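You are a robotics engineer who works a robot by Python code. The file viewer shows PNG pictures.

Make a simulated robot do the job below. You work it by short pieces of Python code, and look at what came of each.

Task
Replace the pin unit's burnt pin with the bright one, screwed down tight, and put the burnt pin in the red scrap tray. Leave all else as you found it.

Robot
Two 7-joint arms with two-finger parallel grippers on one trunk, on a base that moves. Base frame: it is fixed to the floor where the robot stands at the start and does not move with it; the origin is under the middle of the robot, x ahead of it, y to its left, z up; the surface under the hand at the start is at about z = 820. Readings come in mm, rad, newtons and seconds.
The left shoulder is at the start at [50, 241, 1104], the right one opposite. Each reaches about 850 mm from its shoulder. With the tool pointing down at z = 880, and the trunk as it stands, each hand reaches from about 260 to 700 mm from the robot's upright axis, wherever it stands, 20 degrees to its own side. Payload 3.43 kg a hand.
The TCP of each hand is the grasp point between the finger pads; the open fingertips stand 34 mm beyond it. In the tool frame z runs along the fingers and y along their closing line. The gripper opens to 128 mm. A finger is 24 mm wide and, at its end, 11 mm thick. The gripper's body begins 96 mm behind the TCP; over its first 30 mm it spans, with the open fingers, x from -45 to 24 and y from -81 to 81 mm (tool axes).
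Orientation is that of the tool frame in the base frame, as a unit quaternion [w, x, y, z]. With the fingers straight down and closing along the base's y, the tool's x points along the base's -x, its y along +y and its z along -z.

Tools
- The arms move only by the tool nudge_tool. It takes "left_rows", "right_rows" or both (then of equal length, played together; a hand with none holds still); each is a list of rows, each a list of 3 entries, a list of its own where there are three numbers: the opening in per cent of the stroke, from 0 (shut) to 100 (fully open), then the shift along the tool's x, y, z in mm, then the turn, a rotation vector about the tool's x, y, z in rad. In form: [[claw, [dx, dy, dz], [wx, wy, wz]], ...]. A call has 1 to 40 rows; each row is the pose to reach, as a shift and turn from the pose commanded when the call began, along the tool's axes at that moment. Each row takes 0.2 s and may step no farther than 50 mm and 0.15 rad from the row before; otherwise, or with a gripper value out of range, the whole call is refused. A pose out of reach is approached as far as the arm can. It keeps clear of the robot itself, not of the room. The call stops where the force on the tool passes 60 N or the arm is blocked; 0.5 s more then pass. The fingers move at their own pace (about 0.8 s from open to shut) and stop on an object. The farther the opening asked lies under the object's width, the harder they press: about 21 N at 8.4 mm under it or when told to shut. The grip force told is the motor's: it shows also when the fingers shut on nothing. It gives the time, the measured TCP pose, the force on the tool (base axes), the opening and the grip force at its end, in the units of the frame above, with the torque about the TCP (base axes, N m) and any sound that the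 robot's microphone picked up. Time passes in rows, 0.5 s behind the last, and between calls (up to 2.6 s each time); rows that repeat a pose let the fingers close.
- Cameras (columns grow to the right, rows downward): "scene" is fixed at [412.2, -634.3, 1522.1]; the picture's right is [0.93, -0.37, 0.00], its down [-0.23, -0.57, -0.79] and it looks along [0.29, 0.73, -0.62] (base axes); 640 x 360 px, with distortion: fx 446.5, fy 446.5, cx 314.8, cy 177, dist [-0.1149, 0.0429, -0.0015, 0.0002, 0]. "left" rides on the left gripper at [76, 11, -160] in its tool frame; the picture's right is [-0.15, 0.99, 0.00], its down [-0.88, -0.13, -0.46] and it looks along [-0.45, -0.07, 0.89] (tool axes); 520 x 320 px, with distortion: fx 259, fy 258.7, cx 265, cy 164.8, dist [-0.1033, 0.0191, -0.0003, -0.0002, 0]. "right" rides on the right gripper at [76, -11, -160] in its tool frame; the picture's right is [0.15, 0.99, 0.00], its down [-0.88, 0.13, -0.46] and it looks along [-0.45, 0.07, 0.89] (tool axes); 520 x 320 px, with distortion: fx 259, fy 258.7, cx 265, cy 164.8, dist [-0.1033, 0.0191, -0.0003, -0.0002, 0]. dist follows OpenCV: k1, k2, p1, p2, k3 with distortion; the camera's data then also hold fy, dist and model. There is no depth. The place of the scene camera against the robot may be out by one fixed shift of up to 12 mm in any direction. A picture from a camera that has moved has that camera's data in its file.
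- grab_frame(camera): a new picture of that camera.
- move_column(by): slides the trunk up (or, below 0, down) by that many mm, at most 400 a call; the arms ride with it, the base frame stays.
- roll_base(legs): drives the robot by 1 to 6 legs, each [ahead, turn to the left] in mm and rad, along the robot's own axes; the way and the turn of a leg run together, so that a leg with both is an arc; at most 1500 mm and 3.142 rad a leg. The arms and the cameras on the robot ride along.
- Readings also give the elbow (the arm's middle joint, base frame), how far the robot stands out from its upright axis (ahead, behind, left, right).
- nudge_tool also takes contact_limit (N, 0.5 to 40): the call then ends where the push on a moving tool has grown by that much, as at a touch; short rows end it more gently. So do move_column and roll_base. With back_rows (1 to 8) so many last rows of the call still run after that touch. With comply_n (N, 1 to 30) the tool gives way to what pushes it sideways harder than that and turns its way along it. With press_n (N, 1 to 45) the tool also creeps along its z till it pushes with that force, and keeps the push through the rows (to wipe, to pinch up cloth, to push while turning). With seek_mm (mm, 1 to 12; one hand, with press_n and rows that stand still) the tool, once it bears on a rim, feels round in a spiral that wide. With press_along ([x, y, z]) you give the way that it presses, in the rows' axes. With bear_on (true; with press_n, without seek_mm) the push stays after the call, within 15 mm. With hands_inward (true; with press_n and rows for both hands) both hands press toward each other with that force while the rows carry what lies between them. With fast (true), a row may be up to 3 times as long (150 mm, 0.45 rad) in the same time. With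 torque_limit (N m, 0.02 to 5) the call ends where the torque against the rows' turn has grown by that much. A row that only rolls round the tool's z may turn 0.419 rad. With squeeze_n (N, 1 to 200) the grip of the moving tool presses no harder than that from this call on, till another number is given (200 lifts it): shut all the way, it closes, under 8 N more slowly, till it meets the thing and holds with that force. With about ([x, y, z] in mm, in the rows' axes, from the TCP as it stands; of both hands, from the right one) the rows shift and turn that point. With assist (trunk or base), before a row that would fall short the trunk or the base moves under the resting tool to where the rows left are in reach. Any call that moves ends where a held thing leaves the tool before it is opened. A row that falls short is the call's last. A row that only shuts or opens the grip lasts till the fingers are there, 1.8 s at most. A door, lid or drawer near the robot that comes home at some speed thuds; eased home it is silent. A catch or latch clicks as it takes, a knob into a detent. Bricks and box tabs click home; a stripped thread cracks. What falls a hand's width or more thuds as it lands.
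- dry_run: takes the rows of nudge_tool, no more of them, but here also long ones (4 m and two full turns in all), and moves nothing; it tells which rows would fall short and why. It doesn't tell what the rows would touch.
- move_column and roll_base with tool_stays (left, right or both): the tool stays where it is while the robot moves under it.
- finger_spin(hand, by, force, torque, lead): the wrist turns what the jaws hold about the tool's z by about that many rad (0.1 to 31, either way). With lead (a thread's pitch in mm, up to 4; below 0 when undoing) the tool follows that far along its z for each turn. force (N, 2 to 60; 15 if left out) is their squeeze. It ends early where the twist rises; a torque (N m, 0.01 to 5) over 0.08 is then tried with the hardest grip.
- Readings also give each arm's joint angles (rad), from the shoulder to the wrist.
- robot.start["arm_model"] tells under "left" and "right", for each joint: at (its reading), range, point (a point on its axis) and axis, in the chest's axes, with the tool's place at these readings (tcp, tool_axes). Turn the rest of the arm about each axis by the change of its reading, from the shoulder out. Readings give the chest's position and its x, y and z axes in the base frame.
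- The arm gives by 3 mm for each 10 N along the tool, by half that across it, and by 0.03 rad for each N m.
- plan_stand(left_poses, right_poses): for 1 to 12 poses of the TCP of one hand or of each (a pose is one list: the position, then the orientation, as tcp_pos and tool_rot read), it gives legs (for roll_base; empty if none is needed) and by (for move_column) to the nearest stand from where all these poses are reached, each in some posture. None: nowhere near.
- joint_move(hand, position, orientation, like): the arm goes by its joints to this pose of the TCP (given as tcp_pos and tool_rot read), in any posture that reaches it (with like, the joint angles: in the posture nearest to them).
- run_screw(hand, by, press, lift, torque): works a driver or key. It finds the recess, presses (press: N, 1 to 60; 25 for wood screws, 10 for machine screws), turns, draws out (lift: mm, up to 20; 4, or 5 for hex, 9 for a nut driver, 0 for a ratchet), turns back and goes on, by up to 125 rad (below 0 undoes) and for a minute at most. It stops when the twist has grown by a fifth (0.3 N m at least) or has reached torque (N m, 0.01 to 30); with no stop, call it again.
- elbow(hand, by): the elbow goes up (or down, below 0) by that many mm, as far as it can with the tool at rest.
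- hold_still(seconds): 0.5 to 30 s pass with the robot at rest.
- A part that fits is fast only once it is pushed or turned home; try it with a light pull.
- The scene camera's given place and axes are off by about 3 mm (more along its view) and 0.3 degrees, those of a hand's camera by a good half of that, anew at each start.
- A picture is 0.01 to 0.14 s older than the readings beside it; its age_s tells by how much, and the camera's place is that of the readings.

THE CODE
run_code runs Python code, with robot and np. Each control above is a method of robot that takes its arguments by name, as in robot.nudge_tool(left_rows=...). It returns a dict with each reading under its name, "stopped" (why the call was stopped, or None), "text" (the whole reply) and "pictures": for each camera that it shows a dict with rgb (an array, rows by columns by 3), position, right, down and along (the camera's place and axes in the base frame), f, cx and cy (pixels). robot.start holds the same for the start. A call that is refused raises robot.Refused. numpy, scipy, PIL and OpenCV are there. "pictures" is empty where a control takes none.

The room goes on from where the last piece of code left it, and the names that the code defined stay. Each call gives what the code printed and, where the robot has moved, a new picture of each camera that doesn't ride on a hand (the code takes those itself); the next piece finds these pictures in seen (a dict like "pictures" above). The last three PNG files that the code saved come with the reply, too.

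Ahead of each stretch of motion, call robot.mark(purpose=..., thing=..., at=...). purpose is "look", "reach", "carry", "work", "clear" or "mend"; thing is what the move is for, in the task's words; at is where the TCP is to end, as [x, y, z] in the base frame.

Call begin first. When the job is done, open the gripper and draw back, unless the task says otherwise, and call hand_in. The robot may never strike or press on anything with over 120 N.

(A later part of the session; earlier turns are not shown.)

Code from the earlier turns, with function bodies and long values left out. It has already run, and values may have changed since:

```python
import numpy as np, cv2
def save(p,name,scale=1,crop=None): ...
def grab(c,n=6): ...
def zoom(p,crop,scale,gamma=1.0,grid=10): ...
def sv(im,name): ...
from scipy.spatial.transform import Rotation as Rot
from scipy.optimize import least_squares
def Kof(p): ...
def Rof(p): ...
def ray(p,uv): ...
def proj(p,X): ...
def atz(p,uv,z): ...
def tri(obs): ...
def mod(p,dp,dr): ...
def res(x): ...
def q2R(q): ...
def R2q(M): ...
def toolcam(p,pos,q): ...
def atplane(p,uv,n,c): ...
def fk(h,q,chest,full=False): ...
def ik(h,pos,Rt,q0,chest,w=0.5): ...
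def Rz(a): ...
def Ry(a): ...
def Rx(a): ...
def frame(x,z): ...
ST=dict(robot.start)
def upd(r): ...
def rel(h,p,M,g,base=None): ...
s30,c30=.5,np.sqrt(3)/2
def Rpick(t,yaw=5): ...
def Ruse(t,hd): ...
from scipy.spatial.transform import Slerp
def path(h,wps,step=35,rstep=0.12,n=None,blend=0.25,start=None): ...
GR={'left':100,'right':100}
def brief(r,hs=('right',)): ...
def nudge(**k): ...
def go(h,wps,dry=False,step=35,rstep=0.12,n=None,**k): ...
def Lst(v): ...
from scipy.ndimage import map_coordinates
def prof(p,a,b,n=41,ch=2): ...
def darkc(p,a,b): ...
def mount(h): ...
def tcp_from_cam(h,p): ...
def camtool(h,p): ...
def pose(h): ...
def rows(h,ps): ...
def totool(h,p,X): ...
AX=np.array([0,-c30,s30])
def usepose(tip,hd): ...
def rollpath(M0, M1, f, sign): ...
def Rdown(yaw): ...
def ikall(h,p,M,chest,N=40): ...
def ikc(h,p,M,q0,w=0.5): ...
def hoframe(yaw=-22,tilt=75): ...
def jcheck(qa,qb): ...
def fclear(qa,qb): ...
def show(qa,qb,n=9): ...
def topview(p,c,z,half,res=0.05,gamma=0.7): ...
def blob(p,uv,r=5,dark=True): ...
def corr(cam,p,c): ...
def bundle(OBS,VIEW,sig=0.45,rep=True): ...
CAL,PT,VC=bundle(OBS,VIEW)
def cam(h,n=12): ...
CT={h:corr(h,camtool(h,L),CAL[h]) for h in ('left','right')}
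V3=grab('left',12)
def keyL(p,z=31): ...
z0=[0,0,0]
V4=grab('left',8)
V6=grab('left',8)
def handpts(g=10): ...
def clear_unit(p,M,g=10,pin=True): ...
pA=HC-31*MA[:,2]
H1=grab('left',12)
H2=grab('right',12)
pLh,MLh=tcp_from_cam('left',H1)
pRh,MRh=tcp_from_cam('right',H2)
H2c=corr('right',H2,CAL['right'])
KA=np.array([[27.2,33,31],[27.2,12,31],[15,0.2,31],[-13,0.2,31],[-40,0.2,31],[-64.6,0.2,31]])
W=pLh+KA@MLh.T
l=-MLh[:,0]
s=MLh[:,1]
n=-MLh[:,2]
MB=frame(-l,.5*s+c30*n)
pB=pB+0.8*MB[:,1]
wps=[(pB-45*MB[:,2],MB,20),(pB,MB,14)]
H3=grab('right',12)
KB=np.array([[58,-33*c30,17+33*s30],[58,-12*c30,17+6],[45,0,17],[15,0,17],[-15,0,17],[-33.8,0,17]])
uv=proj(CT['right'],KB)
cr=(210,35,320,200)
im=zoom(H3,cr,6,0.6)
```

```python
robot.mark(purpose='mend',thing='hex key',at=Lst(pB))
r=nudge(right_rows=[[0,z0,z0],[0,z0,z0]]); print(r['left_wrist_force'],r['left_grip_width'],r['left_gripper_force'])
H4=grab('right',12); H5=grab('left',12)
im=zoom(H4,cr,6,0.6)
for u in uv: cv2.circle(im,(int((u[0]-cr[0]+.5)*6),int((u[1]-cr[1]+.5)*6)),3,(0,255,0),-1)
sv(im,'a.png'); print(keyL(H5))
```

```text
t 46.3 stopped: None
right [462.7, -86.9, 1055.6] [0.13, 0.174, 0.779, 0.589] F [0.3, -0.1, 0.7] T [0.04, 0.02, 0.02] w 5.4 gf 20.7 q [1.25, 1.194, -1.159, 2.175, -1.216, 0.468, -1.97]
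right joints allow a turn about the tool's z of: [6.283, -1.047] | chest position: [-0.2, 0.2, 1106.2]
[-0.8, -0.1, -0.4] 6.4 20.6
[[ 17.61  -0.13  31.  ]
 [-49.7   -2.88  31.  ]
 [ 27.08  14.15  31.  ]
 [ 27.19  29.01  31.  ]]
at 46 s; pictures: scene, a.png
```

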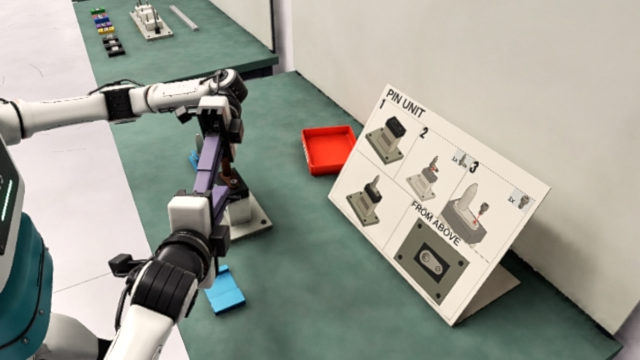

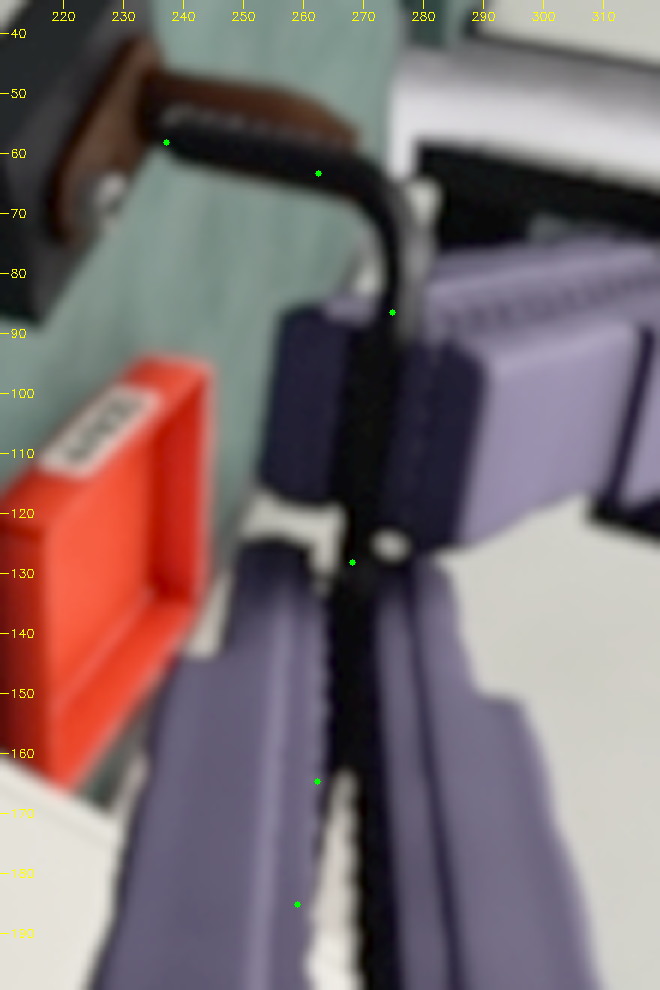

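```python
screw=np.array([519.3,98.0,943.5]); TIP=np.array([58.8,-28.5,33.5])
def camat(h,p,M):
    c=dict(CT[h]); c['position']=np.array(p)+M@CT[h]['position']; c['right'],c['down'],c['along']=(M@Rof(CT[h])).T; return c
for p,M in [([472,178,1050],Rx(-25)@Rdown(-30)),([510,165,1050],Rx(-30)@Rdown(-30)),([520,160,1055],Rx(-35)@Rdown(-25)),([530,175,1050],Rx(-35)@Rdown(-20))]:
    c=camat('left',p,M); d=c['position']-screw
    print(p,proj(c,screw),'dist',np.linalg.norm(d).round(),'az',np.degrees(np.arctan2(d[1],d[0])).round(),'el',np.degrees(np.arcsin(d[2]/np.linalg.norm(d))).round(),clear_unit(np.array(p),M,20),ikc('left',np.array(p,float),M,np.array([1.88,.89,-1.32,1.58,-1.03,1.73,-2.79])))
# hex angle of the socket from the close view
V2c=VC['V2']; c0=atz(V2c,(490.3,114),943.5)
def polar(p,c0,z,rs,th):
    P=np.array([[c0[0]+r*np.cos(t),c0[1]+r*np.sin(t),z] for t in th for r in rs]); uv=proj(p,P)
    return map_coordinates(p['rgb'].astype(float).mean(2),[uv[:,1],uv[:,0]],order=3).reshape(len(th),len(rs))
th=np.radians(np.arange(0,360,5)); rs=np.arange(2.2,4.8,.1)
I=polar(V2c,c0,943.5,rs,th); rad=np.array([np.interp(140,np.maximum.accumulate(a),rs) for a in I])
print(np.round(rad,2))
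for k in range(1,9): a=(rad*np.exp(1j*k*th)).mean()*2; print(k,round(abs(a),3),round(np.degrees(np.angle(a))/k,1))
```

```text
[472, 178, 1050] [269.4 152.6] dist 317.0 az 119.0 el 46.0 38 (array([ 1.67,  0.83, -1.19,  1.6 , -1.18,  1.69, -2.78]), np.float64(0.0))
[510, 165, 1050] [264.66 119.03] dist 297.0 az 110.0 el 47.0 23 (array([ 1.57,  0.73, -1.07,  1.43, -1.25,  1.71, -2.86]), np.float64(0.0))
[520, 160, 1055] [272.4 103. ] dist 293.0 az 108.0 el 47.0 21 (array([ 1.54,  0.72, -1.02,  1.38, -1.22,  1.68, -2.81]), np.float64(0.0))
[530, 175, 1050] [256.74 101.47] dist 297.0 az 106.0 el 46.0 27 (array([ 1.56,  0.73, -1.07,  1.32, -1.2 ,  1.68, -2.79]), np.float64(0.0))
[3.   3.1  3.24 3.43 3.64 3.82 3.93 3.96 3.95 3.94 3.94 3.93 3.87 3.81 3.76 3.73 3.69 3.63 3.56 3.51 3.47 3.44 3.42 3.4  3.39 3.38 3.38 3.38 3.38
 3.37 3.36 3.35 3.33 3.31 3.28 3.25 3.25 3.27 3.32 3.38 3.41 3.41 3.41 3.43 3.45 3.46 3.42 3.37 3.35 3.38 3.45 3.54 3.6  3.61 3.6  3.6  3.61 3.63
 3.67 3.71 3.75 3.78 3.83 3.86 3.88 3.88 3.83 3.61 3.08 2.95 2.92 2.94]
1 0.128 9.4
2 0.174 79.3
3 0.194 56.5
4 0.164 42.2
5 0.086 33.2
6 0.099 25.3
7 0.045 16.1
8 0.017 13.9
at 46 s; pictures: none, as the robot has not moved
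```

```python
WL=(np.array([492,168,1062.]),Rx(-36)@Rdown(-24)); c=camat('left',*WL); print(proj(c,screw),proj(c,[515,138,992]),proj(c,screw+[0,0,45]))
pl0,Ml0=pose('left'); pr0,Mr0=pose('right')
sl=Slerp([0,1],Rot.from_matrix([Ml0,WL[1]]))
GR['left']=16
psL=[(pl0,Ml0,16),(pl0,Ml0,16)]+path('left',[(pl0-35*Ml0[:,2],Ml0,18),(np.array([485,90,1085]),sl(.6).as_matrix(),20),(WL[0],WL[1],22)],n=12)
p1,M1=usepose(screw+[0,0,9],-12)
sr=Slerp([0,1],Rot.from_matrix([Mr0,M1]))
psR=[(pr0,Mr0,0)]*5+path('right',[(np.array([478,-15,1040]),sr(.6).as_matrix(),0),(p1+[0,-3,14],sr(.96).as_matrix(),0),(p1,M1,0)],n=17)
psL+= [psL[-1]]*(len(psR)-len(psL))
for (a,A,g),(b,B,_) in zip(psL,psR):
    WA=a+handpts(g)@A.T; WB=np.vstack([b+handpts(4)@B.T,b+np.array([TIP,[58.8,0,17]])@B.T])
    print(clear_unit(a,A,g),clear_unit(b,B,4),round(np.linalg.norm(WA[:,None]-WB[None],axis=2).min()),b+B@TIP)
rl,rr=rows('left',psL),rows('right',psR)
print(robot.dry_run(left_rows=rl,right_rows=rr)['text'])
```

```text
[284.62 120.97] [290.37 135.24] [265.82 143.86]
33 160 8 [ 417.84  -38.69 1019.2 ]
33 160 8 [ 417.84  -38.69 1019.2 ]
29 160 8 [ 417.84  -38.69 1019.2 ]
20 160 9 [ 417.84  -38.69 1019.2 ]
26 160 24 [ 417.84  -38.69 1019.2 ]
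36 159 41 [ 418.9   -36.63 1019.25]
55 155 54 [ 422.19  -30.46 1019.25]
76 149 63 [ 427.71  -20.67 1018.79]
77 142 74 [ 433.91  -10.38 1017.74]
67 135 82 [ 440.47   -0.13 1016.17]
46 127 89 [ 447.33   10.01 1014.13]
31 120 99 [ 454.45   20.   1011.68]
30 112 100 [ 461.76   29.8  1008.87]
31 105 94 [ 469.21   39.37 1005.77]
31 97 83 [ 476.76   48.68 1002.43]
31 89 72 [484.94  58.82 998.67]
31 79 62 [493.71  69.82 993.94]
31 69 56 [502.31  80.48 987.76]
31 58 55 [509.98  89.56 979.63]
31 47 60 [515.72  95.62 969.64]
31 37 68 [518.44  97.62 958.17]
31 33 66 [519.3  98.  952.5]
every row is in reach
at 46 s; pictures: scene
```

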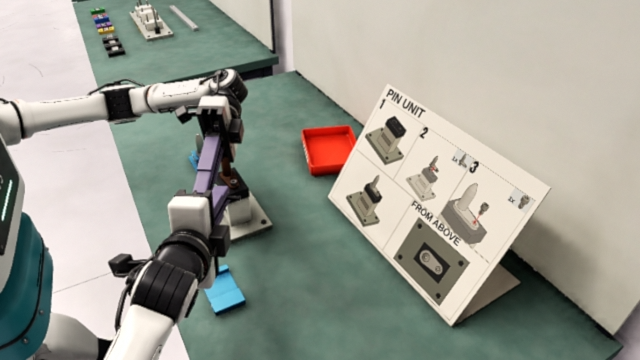

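```python
WL=(WL[0]+20*c['right']+[3,-6,12],WL[1]); c=camat('left',*WL); print(WL[0],proj(c,screw),proj(c,[515,138,992]),proj(c,screw+[0,0,45]))
GR['left']=16
psL=[(pl0,Ml0,16),(pl0,Ml0,16)]+path('left',[(pl0-24*Ml0[:,2]+[0,0,7],sl(.06).as_matrix(),18),(np.array([480,85,1095]),sl(.65).as_matrix(),26),(WL[0],WL[1],34)],n=12)
psL+= [psL[-1]]*(len(psR)-len(psL))
cl_=[]
for (a,A,g),(b,B,_) in zip(psL,psR):
    WA=a+handpts(g)@A.T; WB=np.vstack([b+handpts(4)@B.T,b+np.array([TIP,[58.8,0,17]])@B.T])
    cl_.append((clear_unit(a,A,g),round(np.linalg.norm(WA[:,None]-WB[None],axis=2).min())))
print(cl_)
rl,rr=rows('left',psL),rows('right',psR)
t=robot.dry_run(left_rows=rl,right_rows=rr)['text']; print(t)
if 'every row' in t and min(a for a,b in cl_)>=24:
    robot.mark(purpose='carry',thing='hex key',at=Lst(p1))
    nudge(left_rows=rl,right_rows=rr)
    U2=grab('right',24); W2=grab('left',24)
    save(U2,'a.png',2); save(W2,'b.png',2)
```

```text
[ 505.71  175.68 1064.09] [274.78 112.17] [278.18 124.24] [255.16 134.08]
[(33, 8), (33, 8), (31, 8), (30, 7), (40, 24), (53, 40), (71, 54), (92, 66), (85, 77), (66, 84), (45, 93), (34, 103), (37, 107), (39, 100), (39, 89), (39, 78), (39, 67), (39, 60), (39, 59), (39, 64), (39, 72), (39, 75)]
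every row is in reach
t 51.6 stopped: None
left [504.9, 175.3, 1064.1] [0.062, 0.196, 0.93, -0.304] F [-1.3, -0.3, 0.8] T [0.01, 0.01, -0.02] w 43.0 gf 0.1 q [1.623, 0.827, -1.175, 1.445, -1.087, 1.604, -2.813]
right [492.3, 42.3, 992.6] [0.389, 0.67, 0.549, 0.313] F [0.1, -0.2, 0.4] T [-0.01, 0.03, 0.02] w 5.4 gf 21.1 q [1.67, -0.042, -1.637, 1.82, -2.447, 1.939, 0.337]
left joints allow a turn about the tool's z of: [0.175, -6.283] | right joints allow a turn about the tool's z of: [2.618, -3.665] | chest position: [0.1, -1.3, 1109.7]
at 52 s; pictures: scene, a.png, b.png
```

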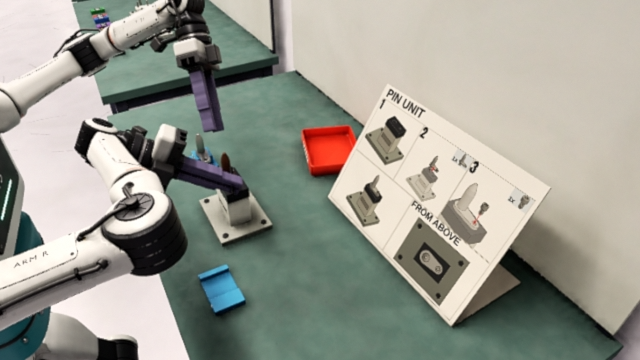

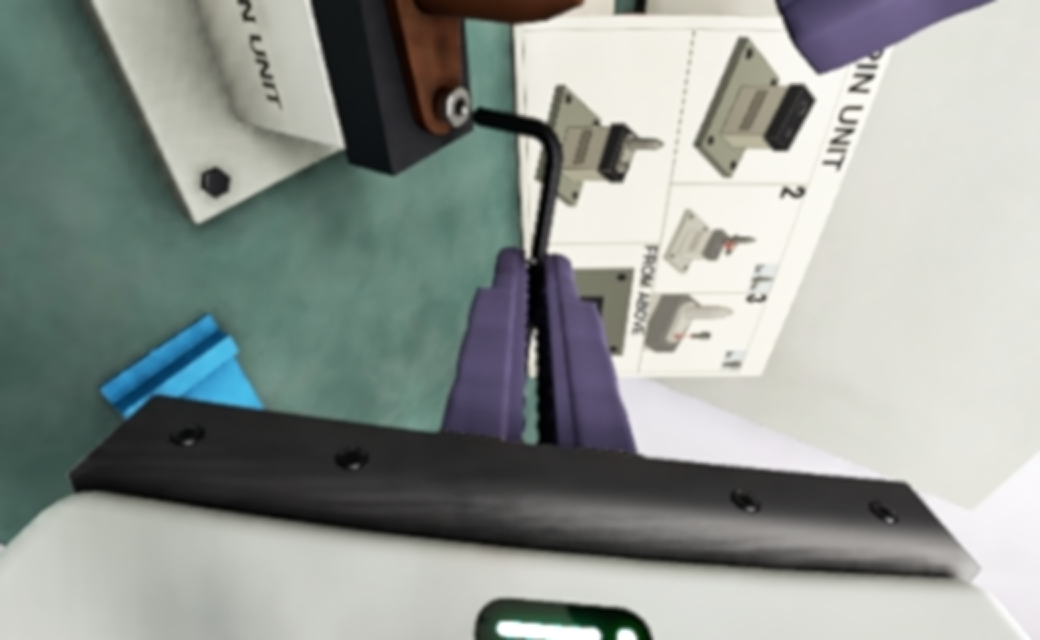

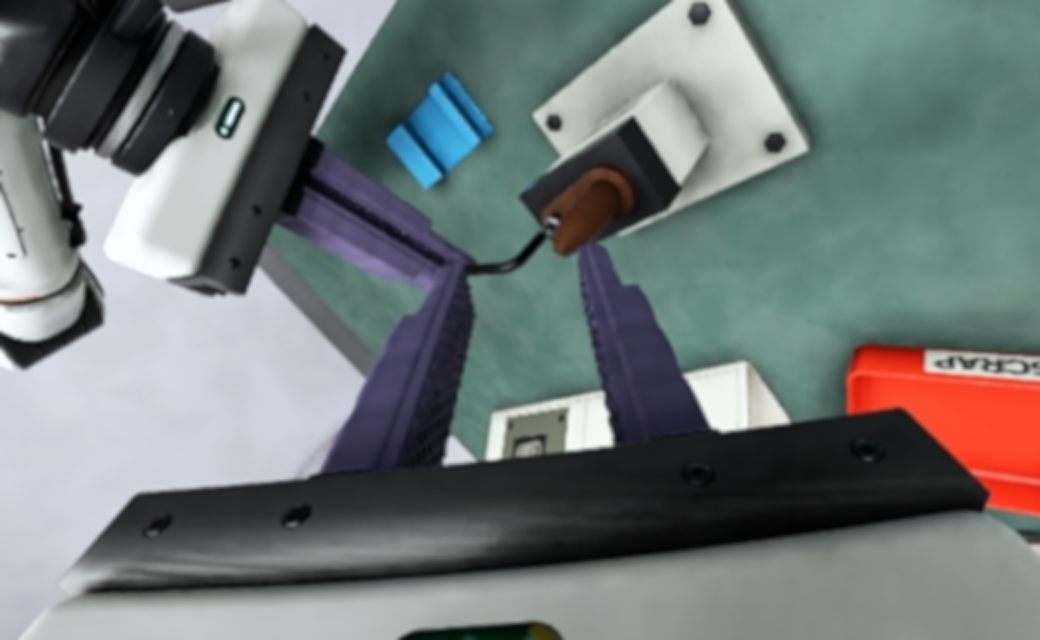

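```python
U2=grab('right',40); W2=grab('left',40)
sv(zoom(U2,(208,35,288,100),13,0.7),'a.png'); sv(zoom(W2,(225,85,305,145),13,0.6),'b.png')
U2c=corr('right',U2,CAL['right']); W2c=corr('left',W2,CAL['left'])
pU,MU=tcp_from_cam('right',U2)
print(proj(U2c,screw),proj(U2c,pU+MU@TIP),proj(W2c,screw),proj(W2c,pU+MU@TIP),pU+MU@TIP,MU@AX)
```

```text
[227.07  52.54] [237.47  57.03] [275.33 115.14] [270.83 119.84] [519.74  96.19 952.36] [-0. -0. -1.]
at 52 s; pictures: a.png, b.png
```

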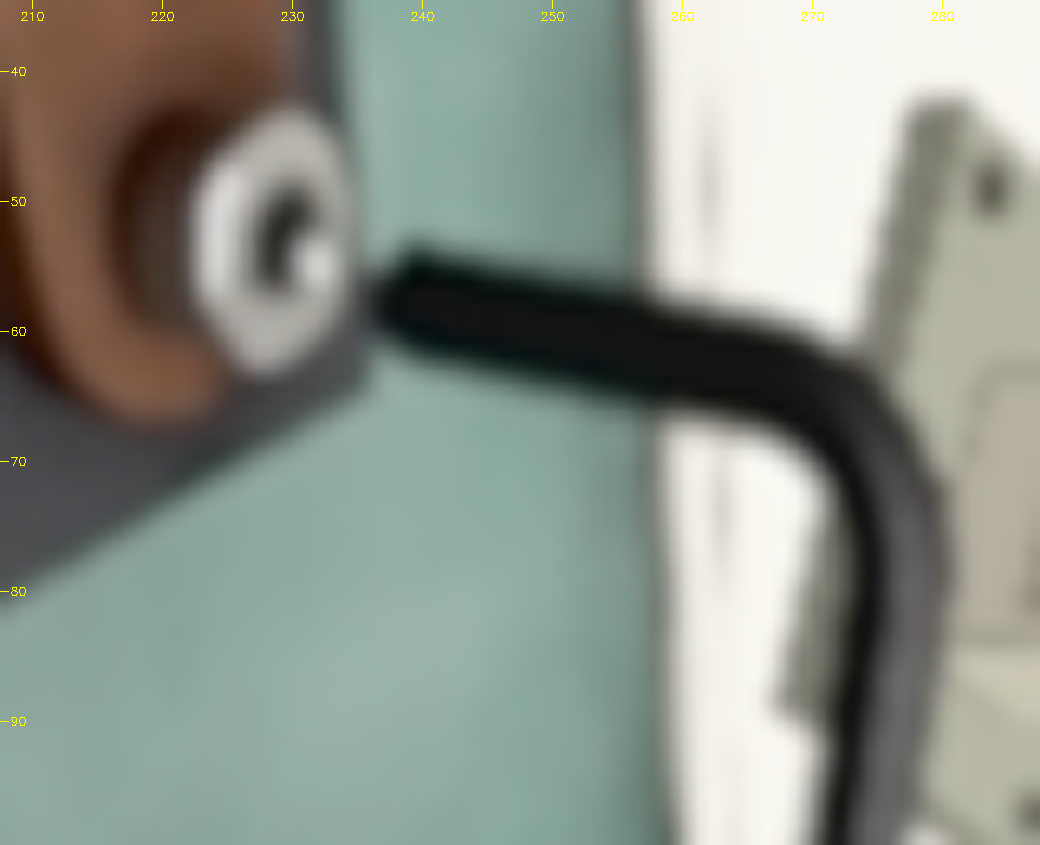

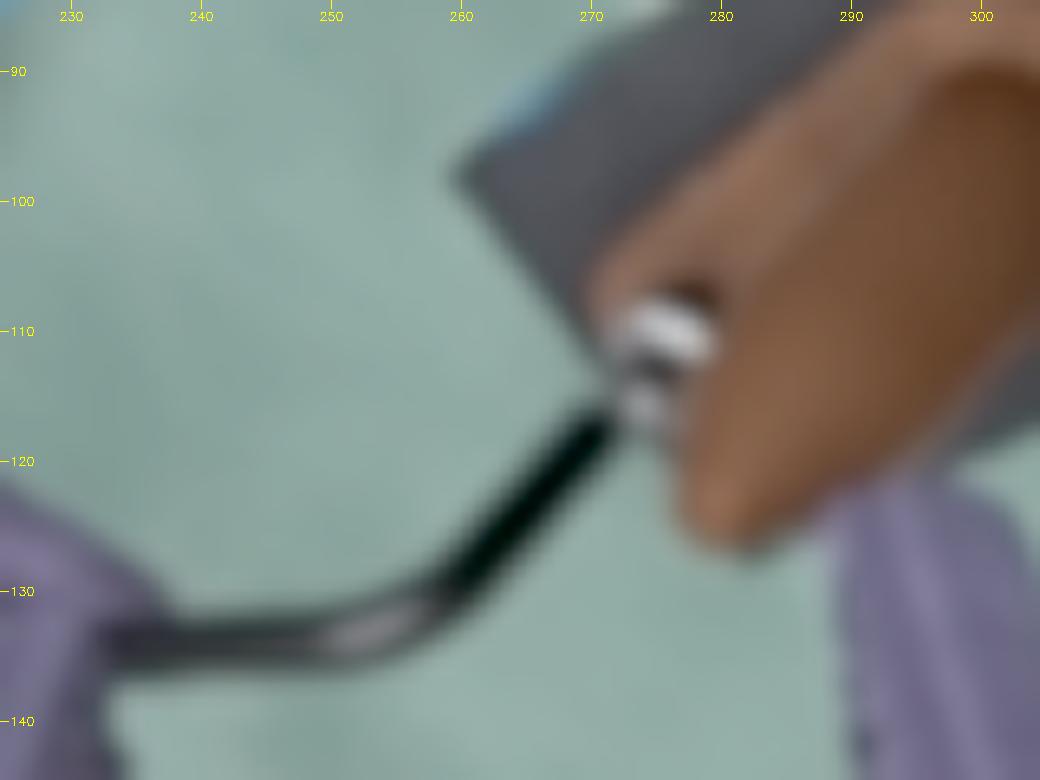

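```python
def edges(p,a,b,ch=1,n=81):
    uv,v=prof(p,a,b,n,ch); i=np.argmin(v); lo=v[i]
    t1=(lo+np.median(v[:6]))/2; t2=(lo+np.median(v[-6:]))/2
    j=i
    while j>0 and v[j]<t1: j-=1
    k=i
    while k<n-1 and v[k]<t2: k+=1
    f1=j+(v[j]-t1)/(v[j]-v[j+1]); f2=k-(v[k]-t2)/(v[k]-v[k-1])
    P=lambda f: uv[0]+(uv[-1]-uv[0])*f/(n-1)
    return (P(f1)+P(f2))/2,np.linalg.norm(P(f1)-P(f2))
aR=[edges(U2,(u+1,v-7.5),(u-1,v+7.5)) for u,v in [(242,58.3),(246,59),(250,59.8),(254,60.7),(262,62.3),(265,63)]]
aL=[edges(W2,(u-3.5,v-3.2),(u+3.5,v+3.2)) for u,v in [(269,119),(267,121.2),(265,123.5),(263,125.7),(261.5,127.4)]]
print(aR); print(aL)
def headfit(p,c0,z,r=6.5,skip=None):
    th=np.radians(np.arange(0,360,10)); rs=np.arange(4.8,9.5,.1); c=np.array(c0[:2],float)
    for it in range(3):
        I=polar(p,c,z,rs,th); pts=[]
        for t,a in zip(th,I):
            if skip and skip(np.degrees(t)): continue
            i=np.argmax(a[:12]); hi=a[i]; lo=a[i:].min()
            if hi-lo<40: continue
            k=i+np.argmax(a[i:]<(hi+lo)/2); rr=np.interp((hi+lo)/2,[a[k],a[k-1]],[rs[k],rs[k-1]])
            pts.append(c+rr*np.array([np.cos(t),np.sin(t)]))
        pts=np.array(pts); s=least_squares(lambda x:np.linalg.norm(pts-x[:2],axis=1)-x[2],np.r_[c,r],loss='soft_l1',f_scale=.2); c=s.x[:2]
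    return np.r_[c,z],s.x[2],np.std(s.fun)
hR=headfit(U2c,atz(U2c,(228.9,53.2),943.5),943.5); print(hR,proj(U2c,hR[0]))
hL=atz(W2c,(275.4,112.6),943.5); print(hL)
sv(np.hstack([topview(U2c,hR[0],943.5,12,0.05),topview(W2c,hL,943.5,12,0.05)]),'a.png')
def lat(pc,pts,c):
    # sideways offset (mm) of image points on the key from the vertical through c, and the direction it is measured in
    d=c-pc['position']; nrm=np.array([-d[1],d[0],0]); nrm/=np.linalg.norm(nrm); u=np.array([d[0],d[1],0]);u/=np.linalg.norm(u)
    out=[]
    for uv in pts:
        X=atplane(pc,uv,u,u@c); out.append(((X-c)@nrm,X[2]-c[2]))
    return np.array(out),nrm
oR,nR=lat(U2c,[a[0] for a in aR],hR[0]); oL,nL=lat(W2c,[a[0] for a in aL],hL)
print(oR,nR,oL,nL)
off=np.linalg.solve(np.array([nR[:2],nL[:2]]),[oR[:,0].mean(),oL[:,0].mean()]); print('key minus screw',off)
```

```text
[(array([241.99,  58.4 ]), np.float64(8.890291996633385)), (array([245.97,  59.23]), np.float64(8.890298454318328)), (array([249.97,  60.05]), np.float64(9.03145518714569)), (array([253.98,  60.82]), np.float64(9.256050118905987)), (array([261.97,  62.56]), np.float64(9.117963599342058)), (array([264.98,  63.14]), np.float64(9.220282557318221))]
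[(array([269.09, 119.08]), np.float64(4.654104111013548)), (array([267.11, 121.3 ]), np.float64(4.609191111021944)), (array([265.1 , 123.59]), np.float64(4.712225676291891)), (array([263.09, 125.79]), np.float64(4.813500608206786)), (array([261.59, 127.49]), np.float64(4.763555328552937))]
(array([521.23,  97.18, 943.5 ]), np.float64(6.802129389867182), np.float64(0.2537630280204266)) [228.76  53.18]
[516.35 100.26 943.5 ]
[[-1.68 12.07]
 [-1.67 15.47]
 [-1.66 18.84]
 [-1.6  22.16]
 [-1.61 28.63]
 [-1.57 31.01]] [0.3  0.95 0.  ] [[-0.36 14.62]
 [-0.33 19.24]
 [-0.28 23.89]
 [-0.29 28.33]
 [-0.26 31.67]] [0.93 0.35 0.  ]
key minus screw [ 0.37 -1.82]
at 52 s; pictures: a.png
```

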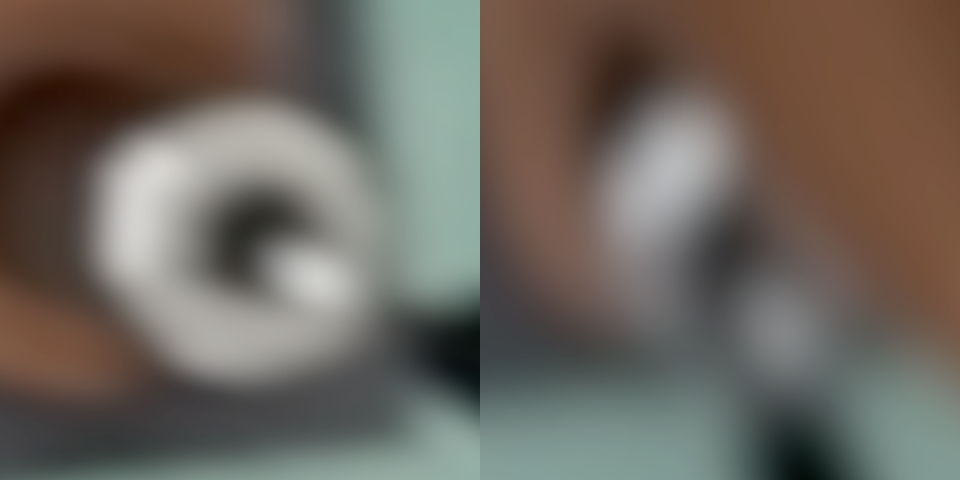

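```python
def keyrows(seq,M=None,g=0):
    if M is None: M=pose('right')[1]
    return [[g,[float(a) for a in M.T@np.array(d,float)],[float(a) for a in M.T@np.array([0,0,np.radians(t)])]] for d,t in seq]
def keystate(r=None):
    r=r or ST; p,M=pose('right'); F=np.array(r['right_wrist_force']); T=np.array(r['right_wrist_torque'])
    Ts=T-np.cross(M@TIP/1000,F)
    print('tip',p+M@TIP,'heading',round(np.degrees(np.arctan2(M[1,0],M[0,0]))-90,1),'axis',M@AX,'F',F,'T about tip',Ts)
d=np.array([-0.4,1.8,0])
robot.mark(purpose='work',thing='screw',at=Lst(pU+d+[0,0,-10]))
seq=[(d*.6+[0,0,-1.5],0),(d+[0,0,-3.5],0),(d+[0,0,-5.5],0)]+[(d+[0,0,-z],0) for z in np.arange(6.5,14.1,0.75)]
nudge(right_rows=keyrows(seq),contact_limit=2.5); keystate()
U3=grab('right',24); W3=grab('left',24)
sv(zoom(U3,(208,35,288,100),13,0.7),'a.png'); sv(zoom(W3,(235,90,295,140),13,0.6),'b.png')
```

```text
t 54.1 stopped: stopped in row 10 (right hand): the force on the tool changed by as much as was asked; the commanded pose now lies on the row's line, as far along as the tool got
right [493.2, 45.1, 984.0] [0.388, 0.672, 0.546, 0.316] F [0.1, -0.1, 0.6] T [0.07, -0.05, 0.02] w 5.4 gf 21.1 q [1.873, -0.084, -1.813, 1.815, -2.248, 1.775, 0.517]
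right joints allow a turn about the tool's z of: [2.618, -2.618] | chest position: [-0.2, 0.4, 1106.9] | stopped in row 10 (right hand): the force on the tool changed by as much as was asked; the commanded pose now lies on the row's line, as far along as the tool got
tip [519.32  98.57 943.32] heading -11.7 axis [ 0.  0. -1.] F [ 0.1 -0.1  0.6] T about tip [ 0.04 -0.03  0.03]
at 54 s; pictures: scene, a.png, b.png
```

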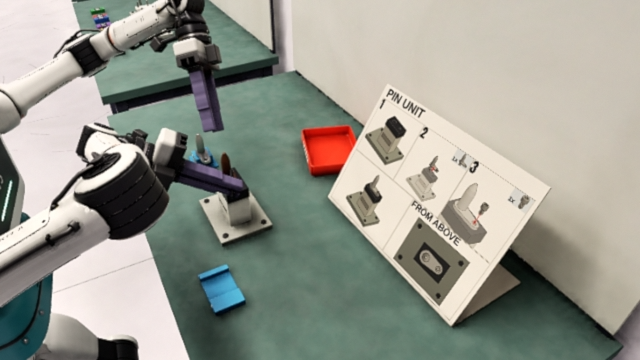

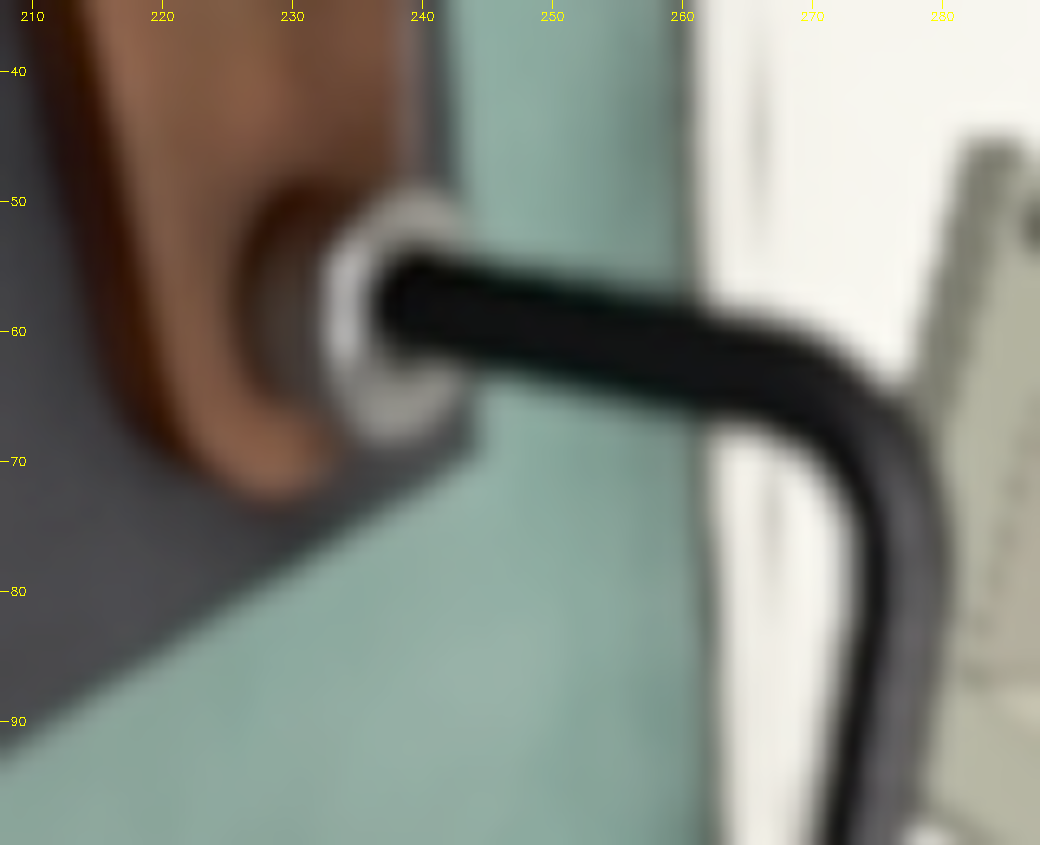

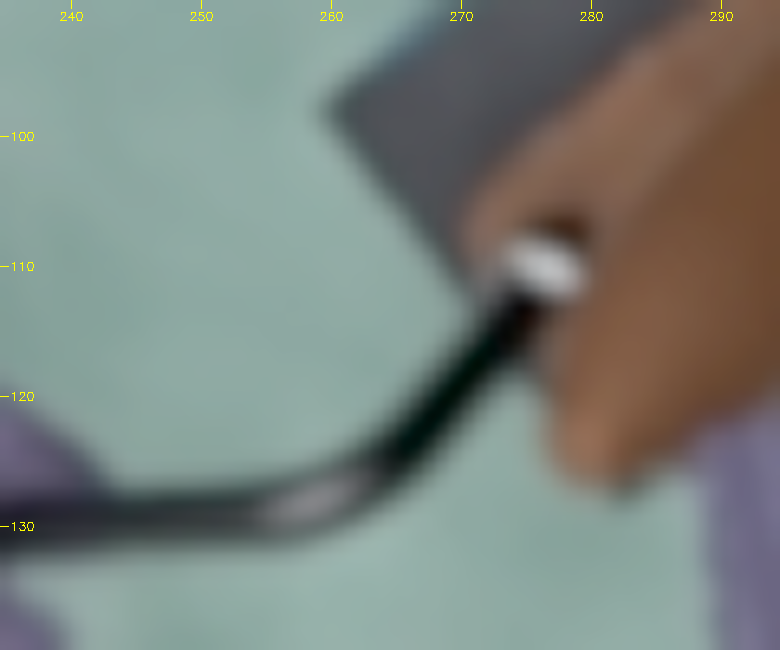

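```python
def keyoff(U,W,guess=(238,58.5),show=True):
    Uc=corr('right',U,CAL['right']); Wc=corr('left',W,CAL['left']); p,M=tcp_from_cam('right',U)
    aR=[edges(U,(u+1,v-7.5),(u-1,v+7.5)) for u,v in [(247,59.3),(250,59.8),(254,60.7),(257,61.3)]]
    c0=atz(Uc,guess,943.5); az=np.degrees(np.arctan2(*(c0-Uc['position'])[1::-1]))
    hR=headfit(Uc,c0,943.5,skip=lambda t:abs((t-az+180)%360-180)<55 or abs((t-az)%360-180)<30)
    oR,nR=lat(Uc,[a[0] for a in aR],hR[0])
    # left view: key points predicted from the hand pose, refined on the picture
    shift=hL-screw; out=[]
    for h in (12,15,18,21):
        X=hL+[0,0,h]; uv=proj(Wc,X); out.append(edges(W,(uv[0]-3.5,uv[1]-3.2),(uv[0]+3.5,uv[1]+3.2))[0])
    oL,nL=lat(Wc,out,hL)
    off=np.linalg.solve(np.array([nR[:2],nL[:2]]),[oR[:,0].mean(),oL[:,0].mean()])
    print('head',proj(Uc,hR[0]),hR[1:],'key pts',np.array([a[0] for a in aR]).round(2).tolist(),'\nlatR',oR[:,0],'latL',oL[:,0],'key minus screw',off)
    if show: sv(np.hstack([topview(Uc,hR[0],943.5,12,0.05),topview(Wc,hL,943.5,12,0.05)]),'c.png')
    return off
off=keyoff(U3,W3)
```

```text
head [238.46  58.86] (np.float64(6.682426523207249), np.float64(0.1274773084551425)) key pts [[247.0, 59.32], [249.98, 59.94], [253.99, 60.76], [256.99, 61.36]] 
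latR [0.86 0.85 0.85 0.87] latL [0.2  0.24 0.35 0.41] key minus screw [-0.02  0.91]
at 54 s; pictures: c.png
```

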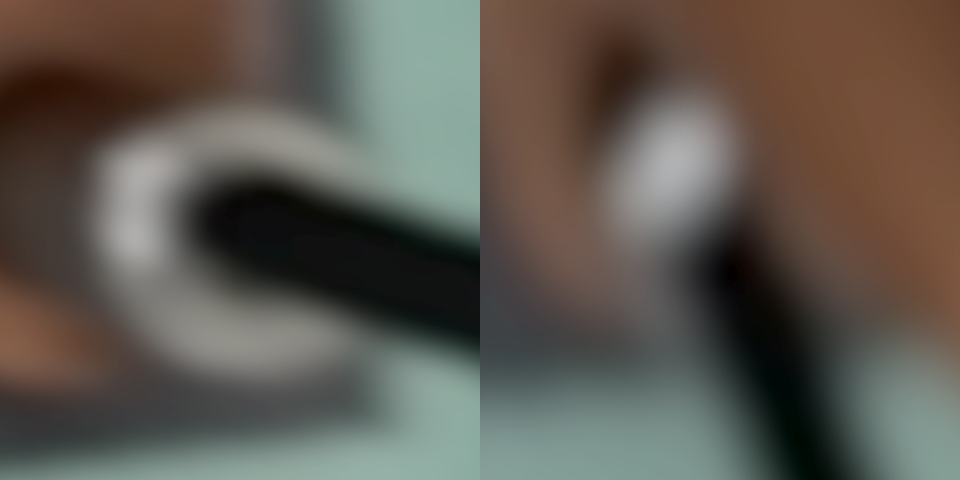

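```python
def look(show=True):
    global U,W
    U=grab('right',20); W=grab('left',20)
    if show: sv(zoom(U,(208,35,288,100),13,0.7),'a.png'); sv(zoom(W,(235,90,295,140),13,0.6),'b.png')
    return keyoff(U,W)
d=np.array([0,-0.9,0.]); M=pose('right')[1]
robot.mark(purpose='work',thing='screw',at=Lst(pose('right')[0]+[22,4,-4]))
seq=[(d,0),(d,0.5)]+[(d,t) for t in np.arange(2,23,1.7)]
r=nudge(right_rows=keyrows(seq,M),about=Lst(TIP),press_n=3,press_along=[float(a) for a in M.T@[0,0,-1]],torque_limit=0.15); keystate()
off=look()
```

```text
t 57.5 stopped: None
right [515.1, 37.8, 984.0] [0.315, 0.557, 0.664, 0.386] F [1.0, 0.1, 4.2] T [0.27, -0.05, -0.01] w 5.4 gf 21.2 q [1.897, 0.197, -1.874, 2.023, -2.447, 1.388, 0.305]
right joints allow a turn about the tool's z of: [3.316, -2.793] | chest position: [-0.2, 0.1, 1107.0]
tip [518.01  98.85 942.24] heading 10.4 axis [-0.01  0.01 -1.  ] F [1.  0.1 4.2] T about tip [0.01 0.01 0.05]
head [238.73  58.16] (np.float64(6.608581477812428), np.float64(0.21975826470739773)) key pts [[247.02, 59.17], [250.01, 59.76], [254.02, 60.57], [256.96, 61.6]] 
latR [0.37 0.36 0.33 0.04] latL [-0.01  0.06  0.12  0.15] key minus screw [-0.02  0.27]
at 57 s; pictures: scene, a.png, b.png, c.png
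```

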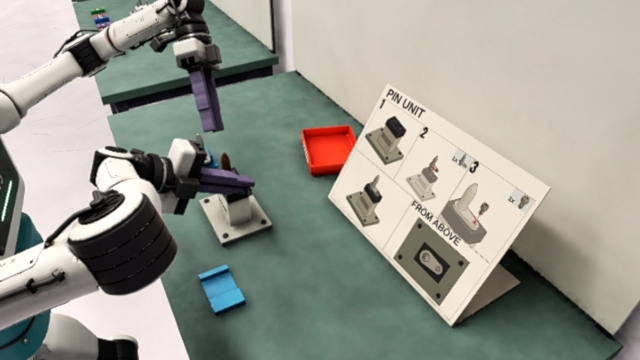

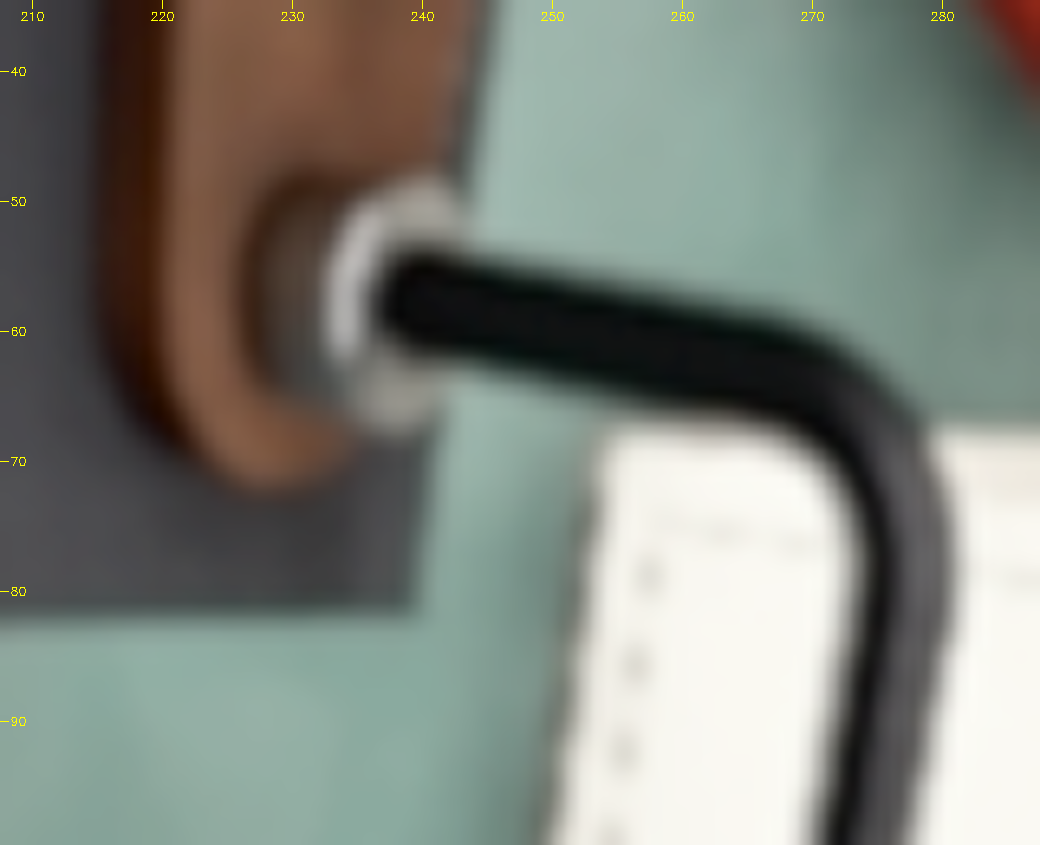

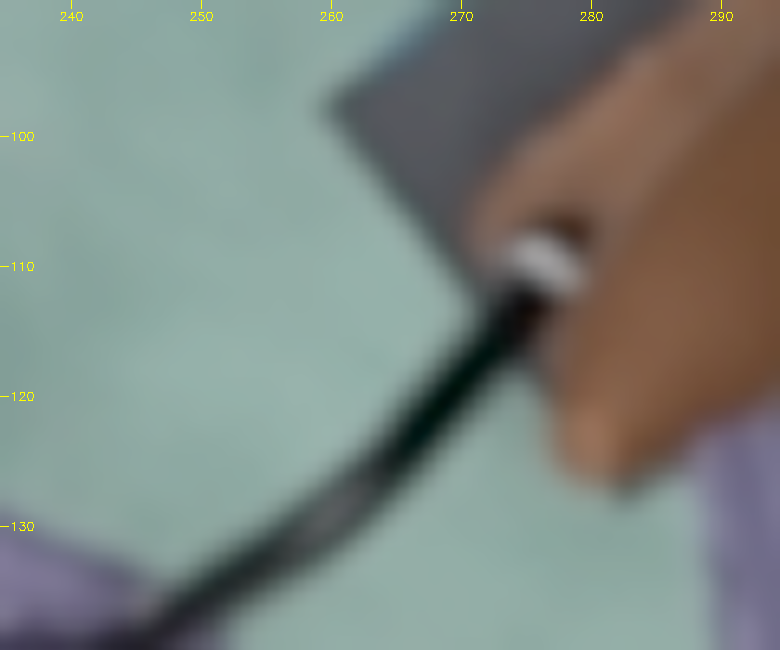

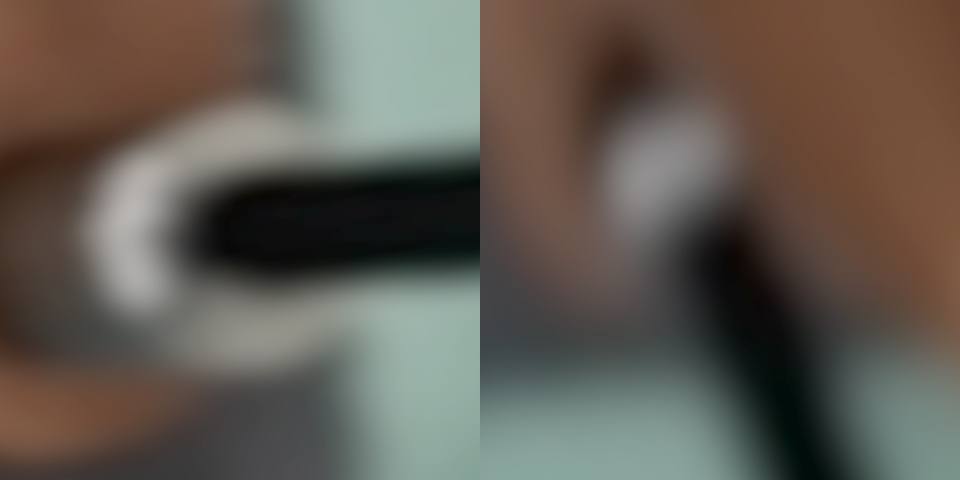

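```python
d=np.array([0.05,-0.35,0.]); M=pose('right')[1]
robot.mark(purpose='work',thing='screw',at=Lst(pose('right')[0]+[22,4,-4]))
seq=[(d,0.5)]+[(d,t) for t in np.arange(2,23,1.7)]
r=nudge(right_rows=keyrows(seq,M),about=Lst(TIP),press_n=3,press_along=[float(a) for a in M.T@[0,0,-1]],torque_limit=0.15); keystate()
try: off=look()
except Exception as e: print(e)
```

```text
t 60.6 stopped: None
right [537.1, 40.1, 983.7] [0.235, 0.417, 0.76, 0.439] F [0.3, 0.0, 1.7] T [0.11, 0.11, 0.02] w 5.4 gf 21.2 q [1.892, 0.436, -1.925, 2.012, -2.525, 0.857, -0.024]
right joints allow a turn about the tool's z of: [4.189, -3.84] | chest position: [-0.2, 0.2, 1107.0]
tip [518.8   97.38 942.79] heading 32.9 axis [-0.01  0.01 -1.  ] F [0.3 0.  1.7] T about tip [0.01 0.09 0.04]
head [238.79  58.64] (np.float64(6.822397916786291), np.float64(0.2082375601073393)) key pts [[247.01, 59.2], [250.01, 59.73], [254.02, 60.58], [257.02, 61.18]] 
latR [0.67 0.7  0.65 0.63] latL [-0.4  -0.42 -0.38 -0.27] key minus screw [-0.57  0.45]
at 61 s; pictures: scene, a.png, b.png, c.png
```

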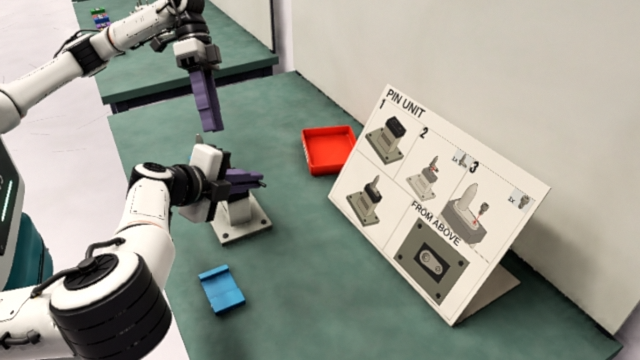

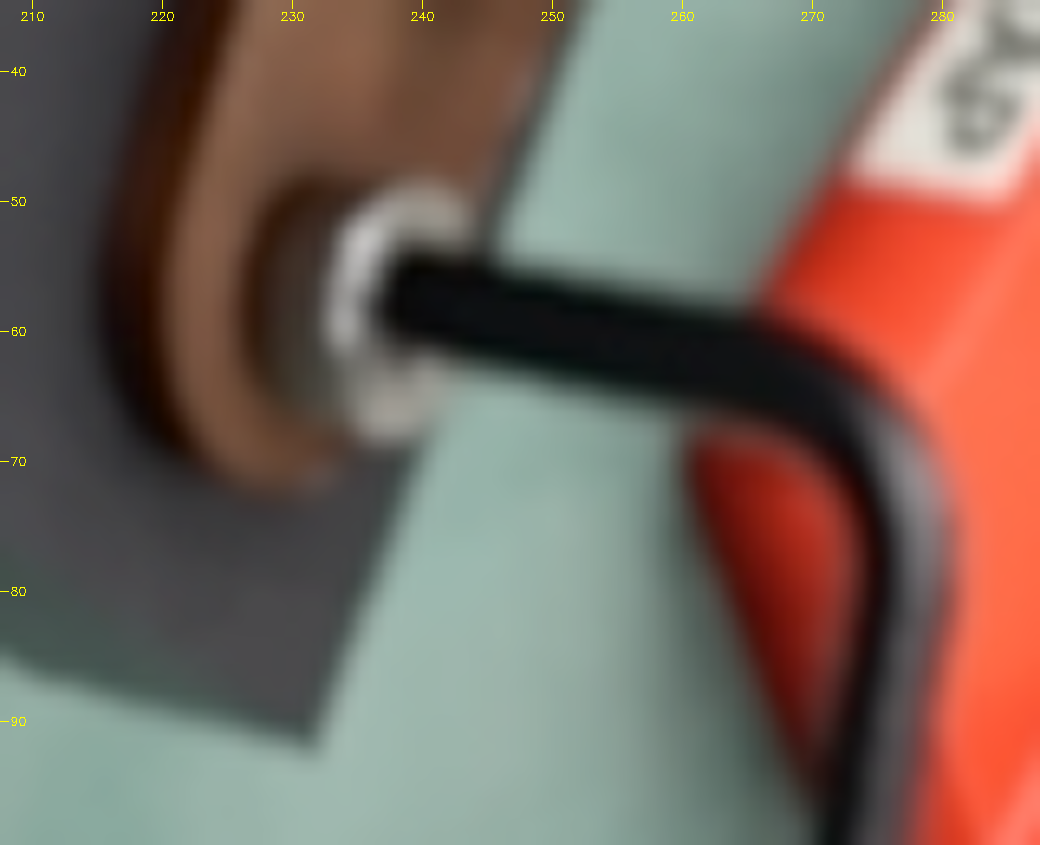

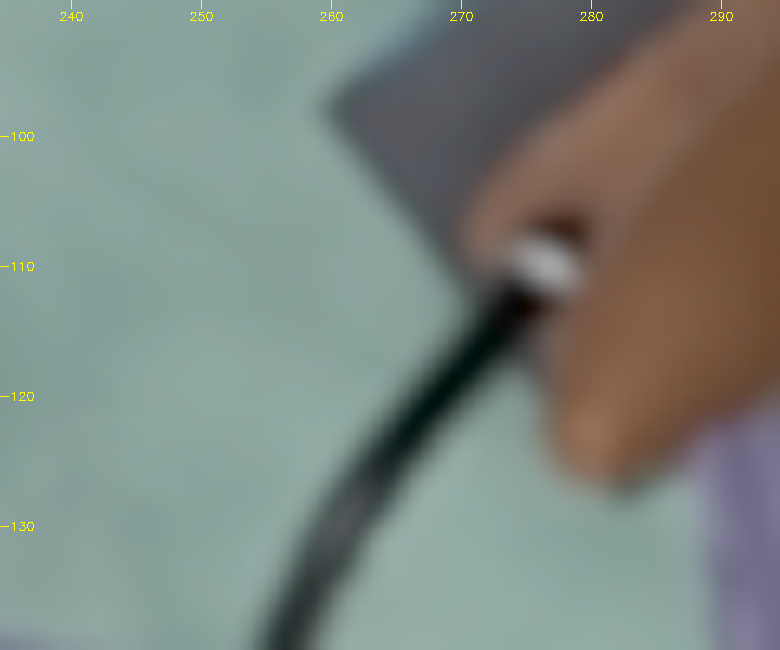

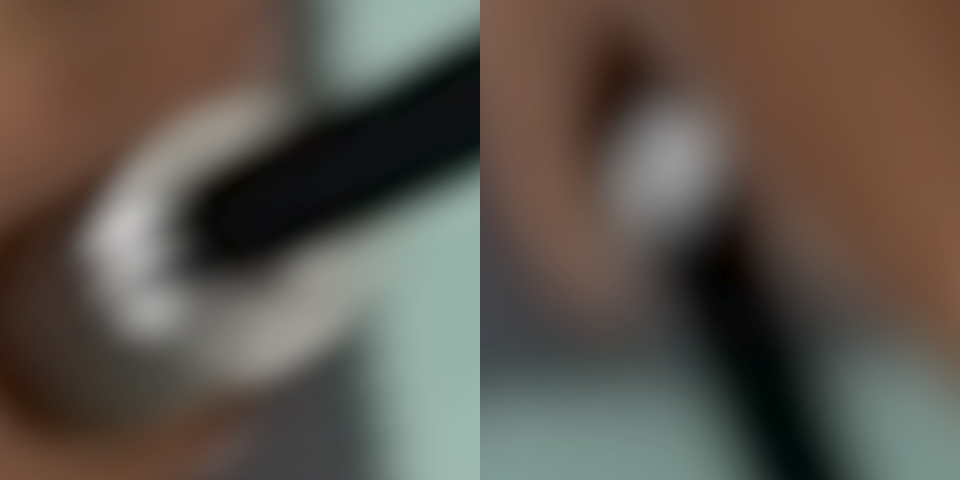

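```python
for nm,p in dict(V3=V3,V4=V4,V6=V6,H2=H2,H3=H3).items(): print(nm,proj(corr('left' if nm[0]=='V' else 'right',p,CAL['left' if nm[0]=='V' else 'right']),screw))
def stretch(im,lo,hi):
    g=im.astype(float).mean(2); return np.repeat((np.clip((g-lo)/(hi-lo),0,1)*255).astype(np.uint8)[...,None],3,2)
hV=headfit(V2c,c0,943.5); print(hV)
t=topview(V2c,hV[0],943.5,7.5,0.03,1.0)
print(t[250,::10,1])
sv(np.vstack([np.hstack([stretch(t,0,60),stretch(t,20,140)]),np.hstack([stretch(t,100,200),stretch(t,180,230)])]),'a.png')
U1c=VC['U1']; V1c=VC['V1']; Rc_=VC['R']
ims=[]
for p,uv in ((U1c,(296.2,49.3)),(V1c,(279.8,147.7)),(Rc_,(287.8,217))):
    ims.append(topview(p,atz(p,uv,943.5),943.5,10,0.05,0.8))
sv(np.hstack(ims),'b.png')
```

```text
V3 [573.92 166.56]
V4 [569.2  167.68]
V6 [539.19 150.31]
H2 [234.32  66.65]
H3 [228.04  69.19]
(array([519.1,  97.6, 943.5]), np.float64(6.679712643410722), np.float64(0.08185881669565442))
[ 26  53  91 132 168 192 203 205 203 203 203 198 185 159 123  87  51  27  14  11  12  12  13  13  13  13  13  13  15  16  20  28  49  84 127 171 204
 222 223 217 209 205 203 201 195 182 159 128  92  59]
at 61 s; pictures: a.png, b.png
```

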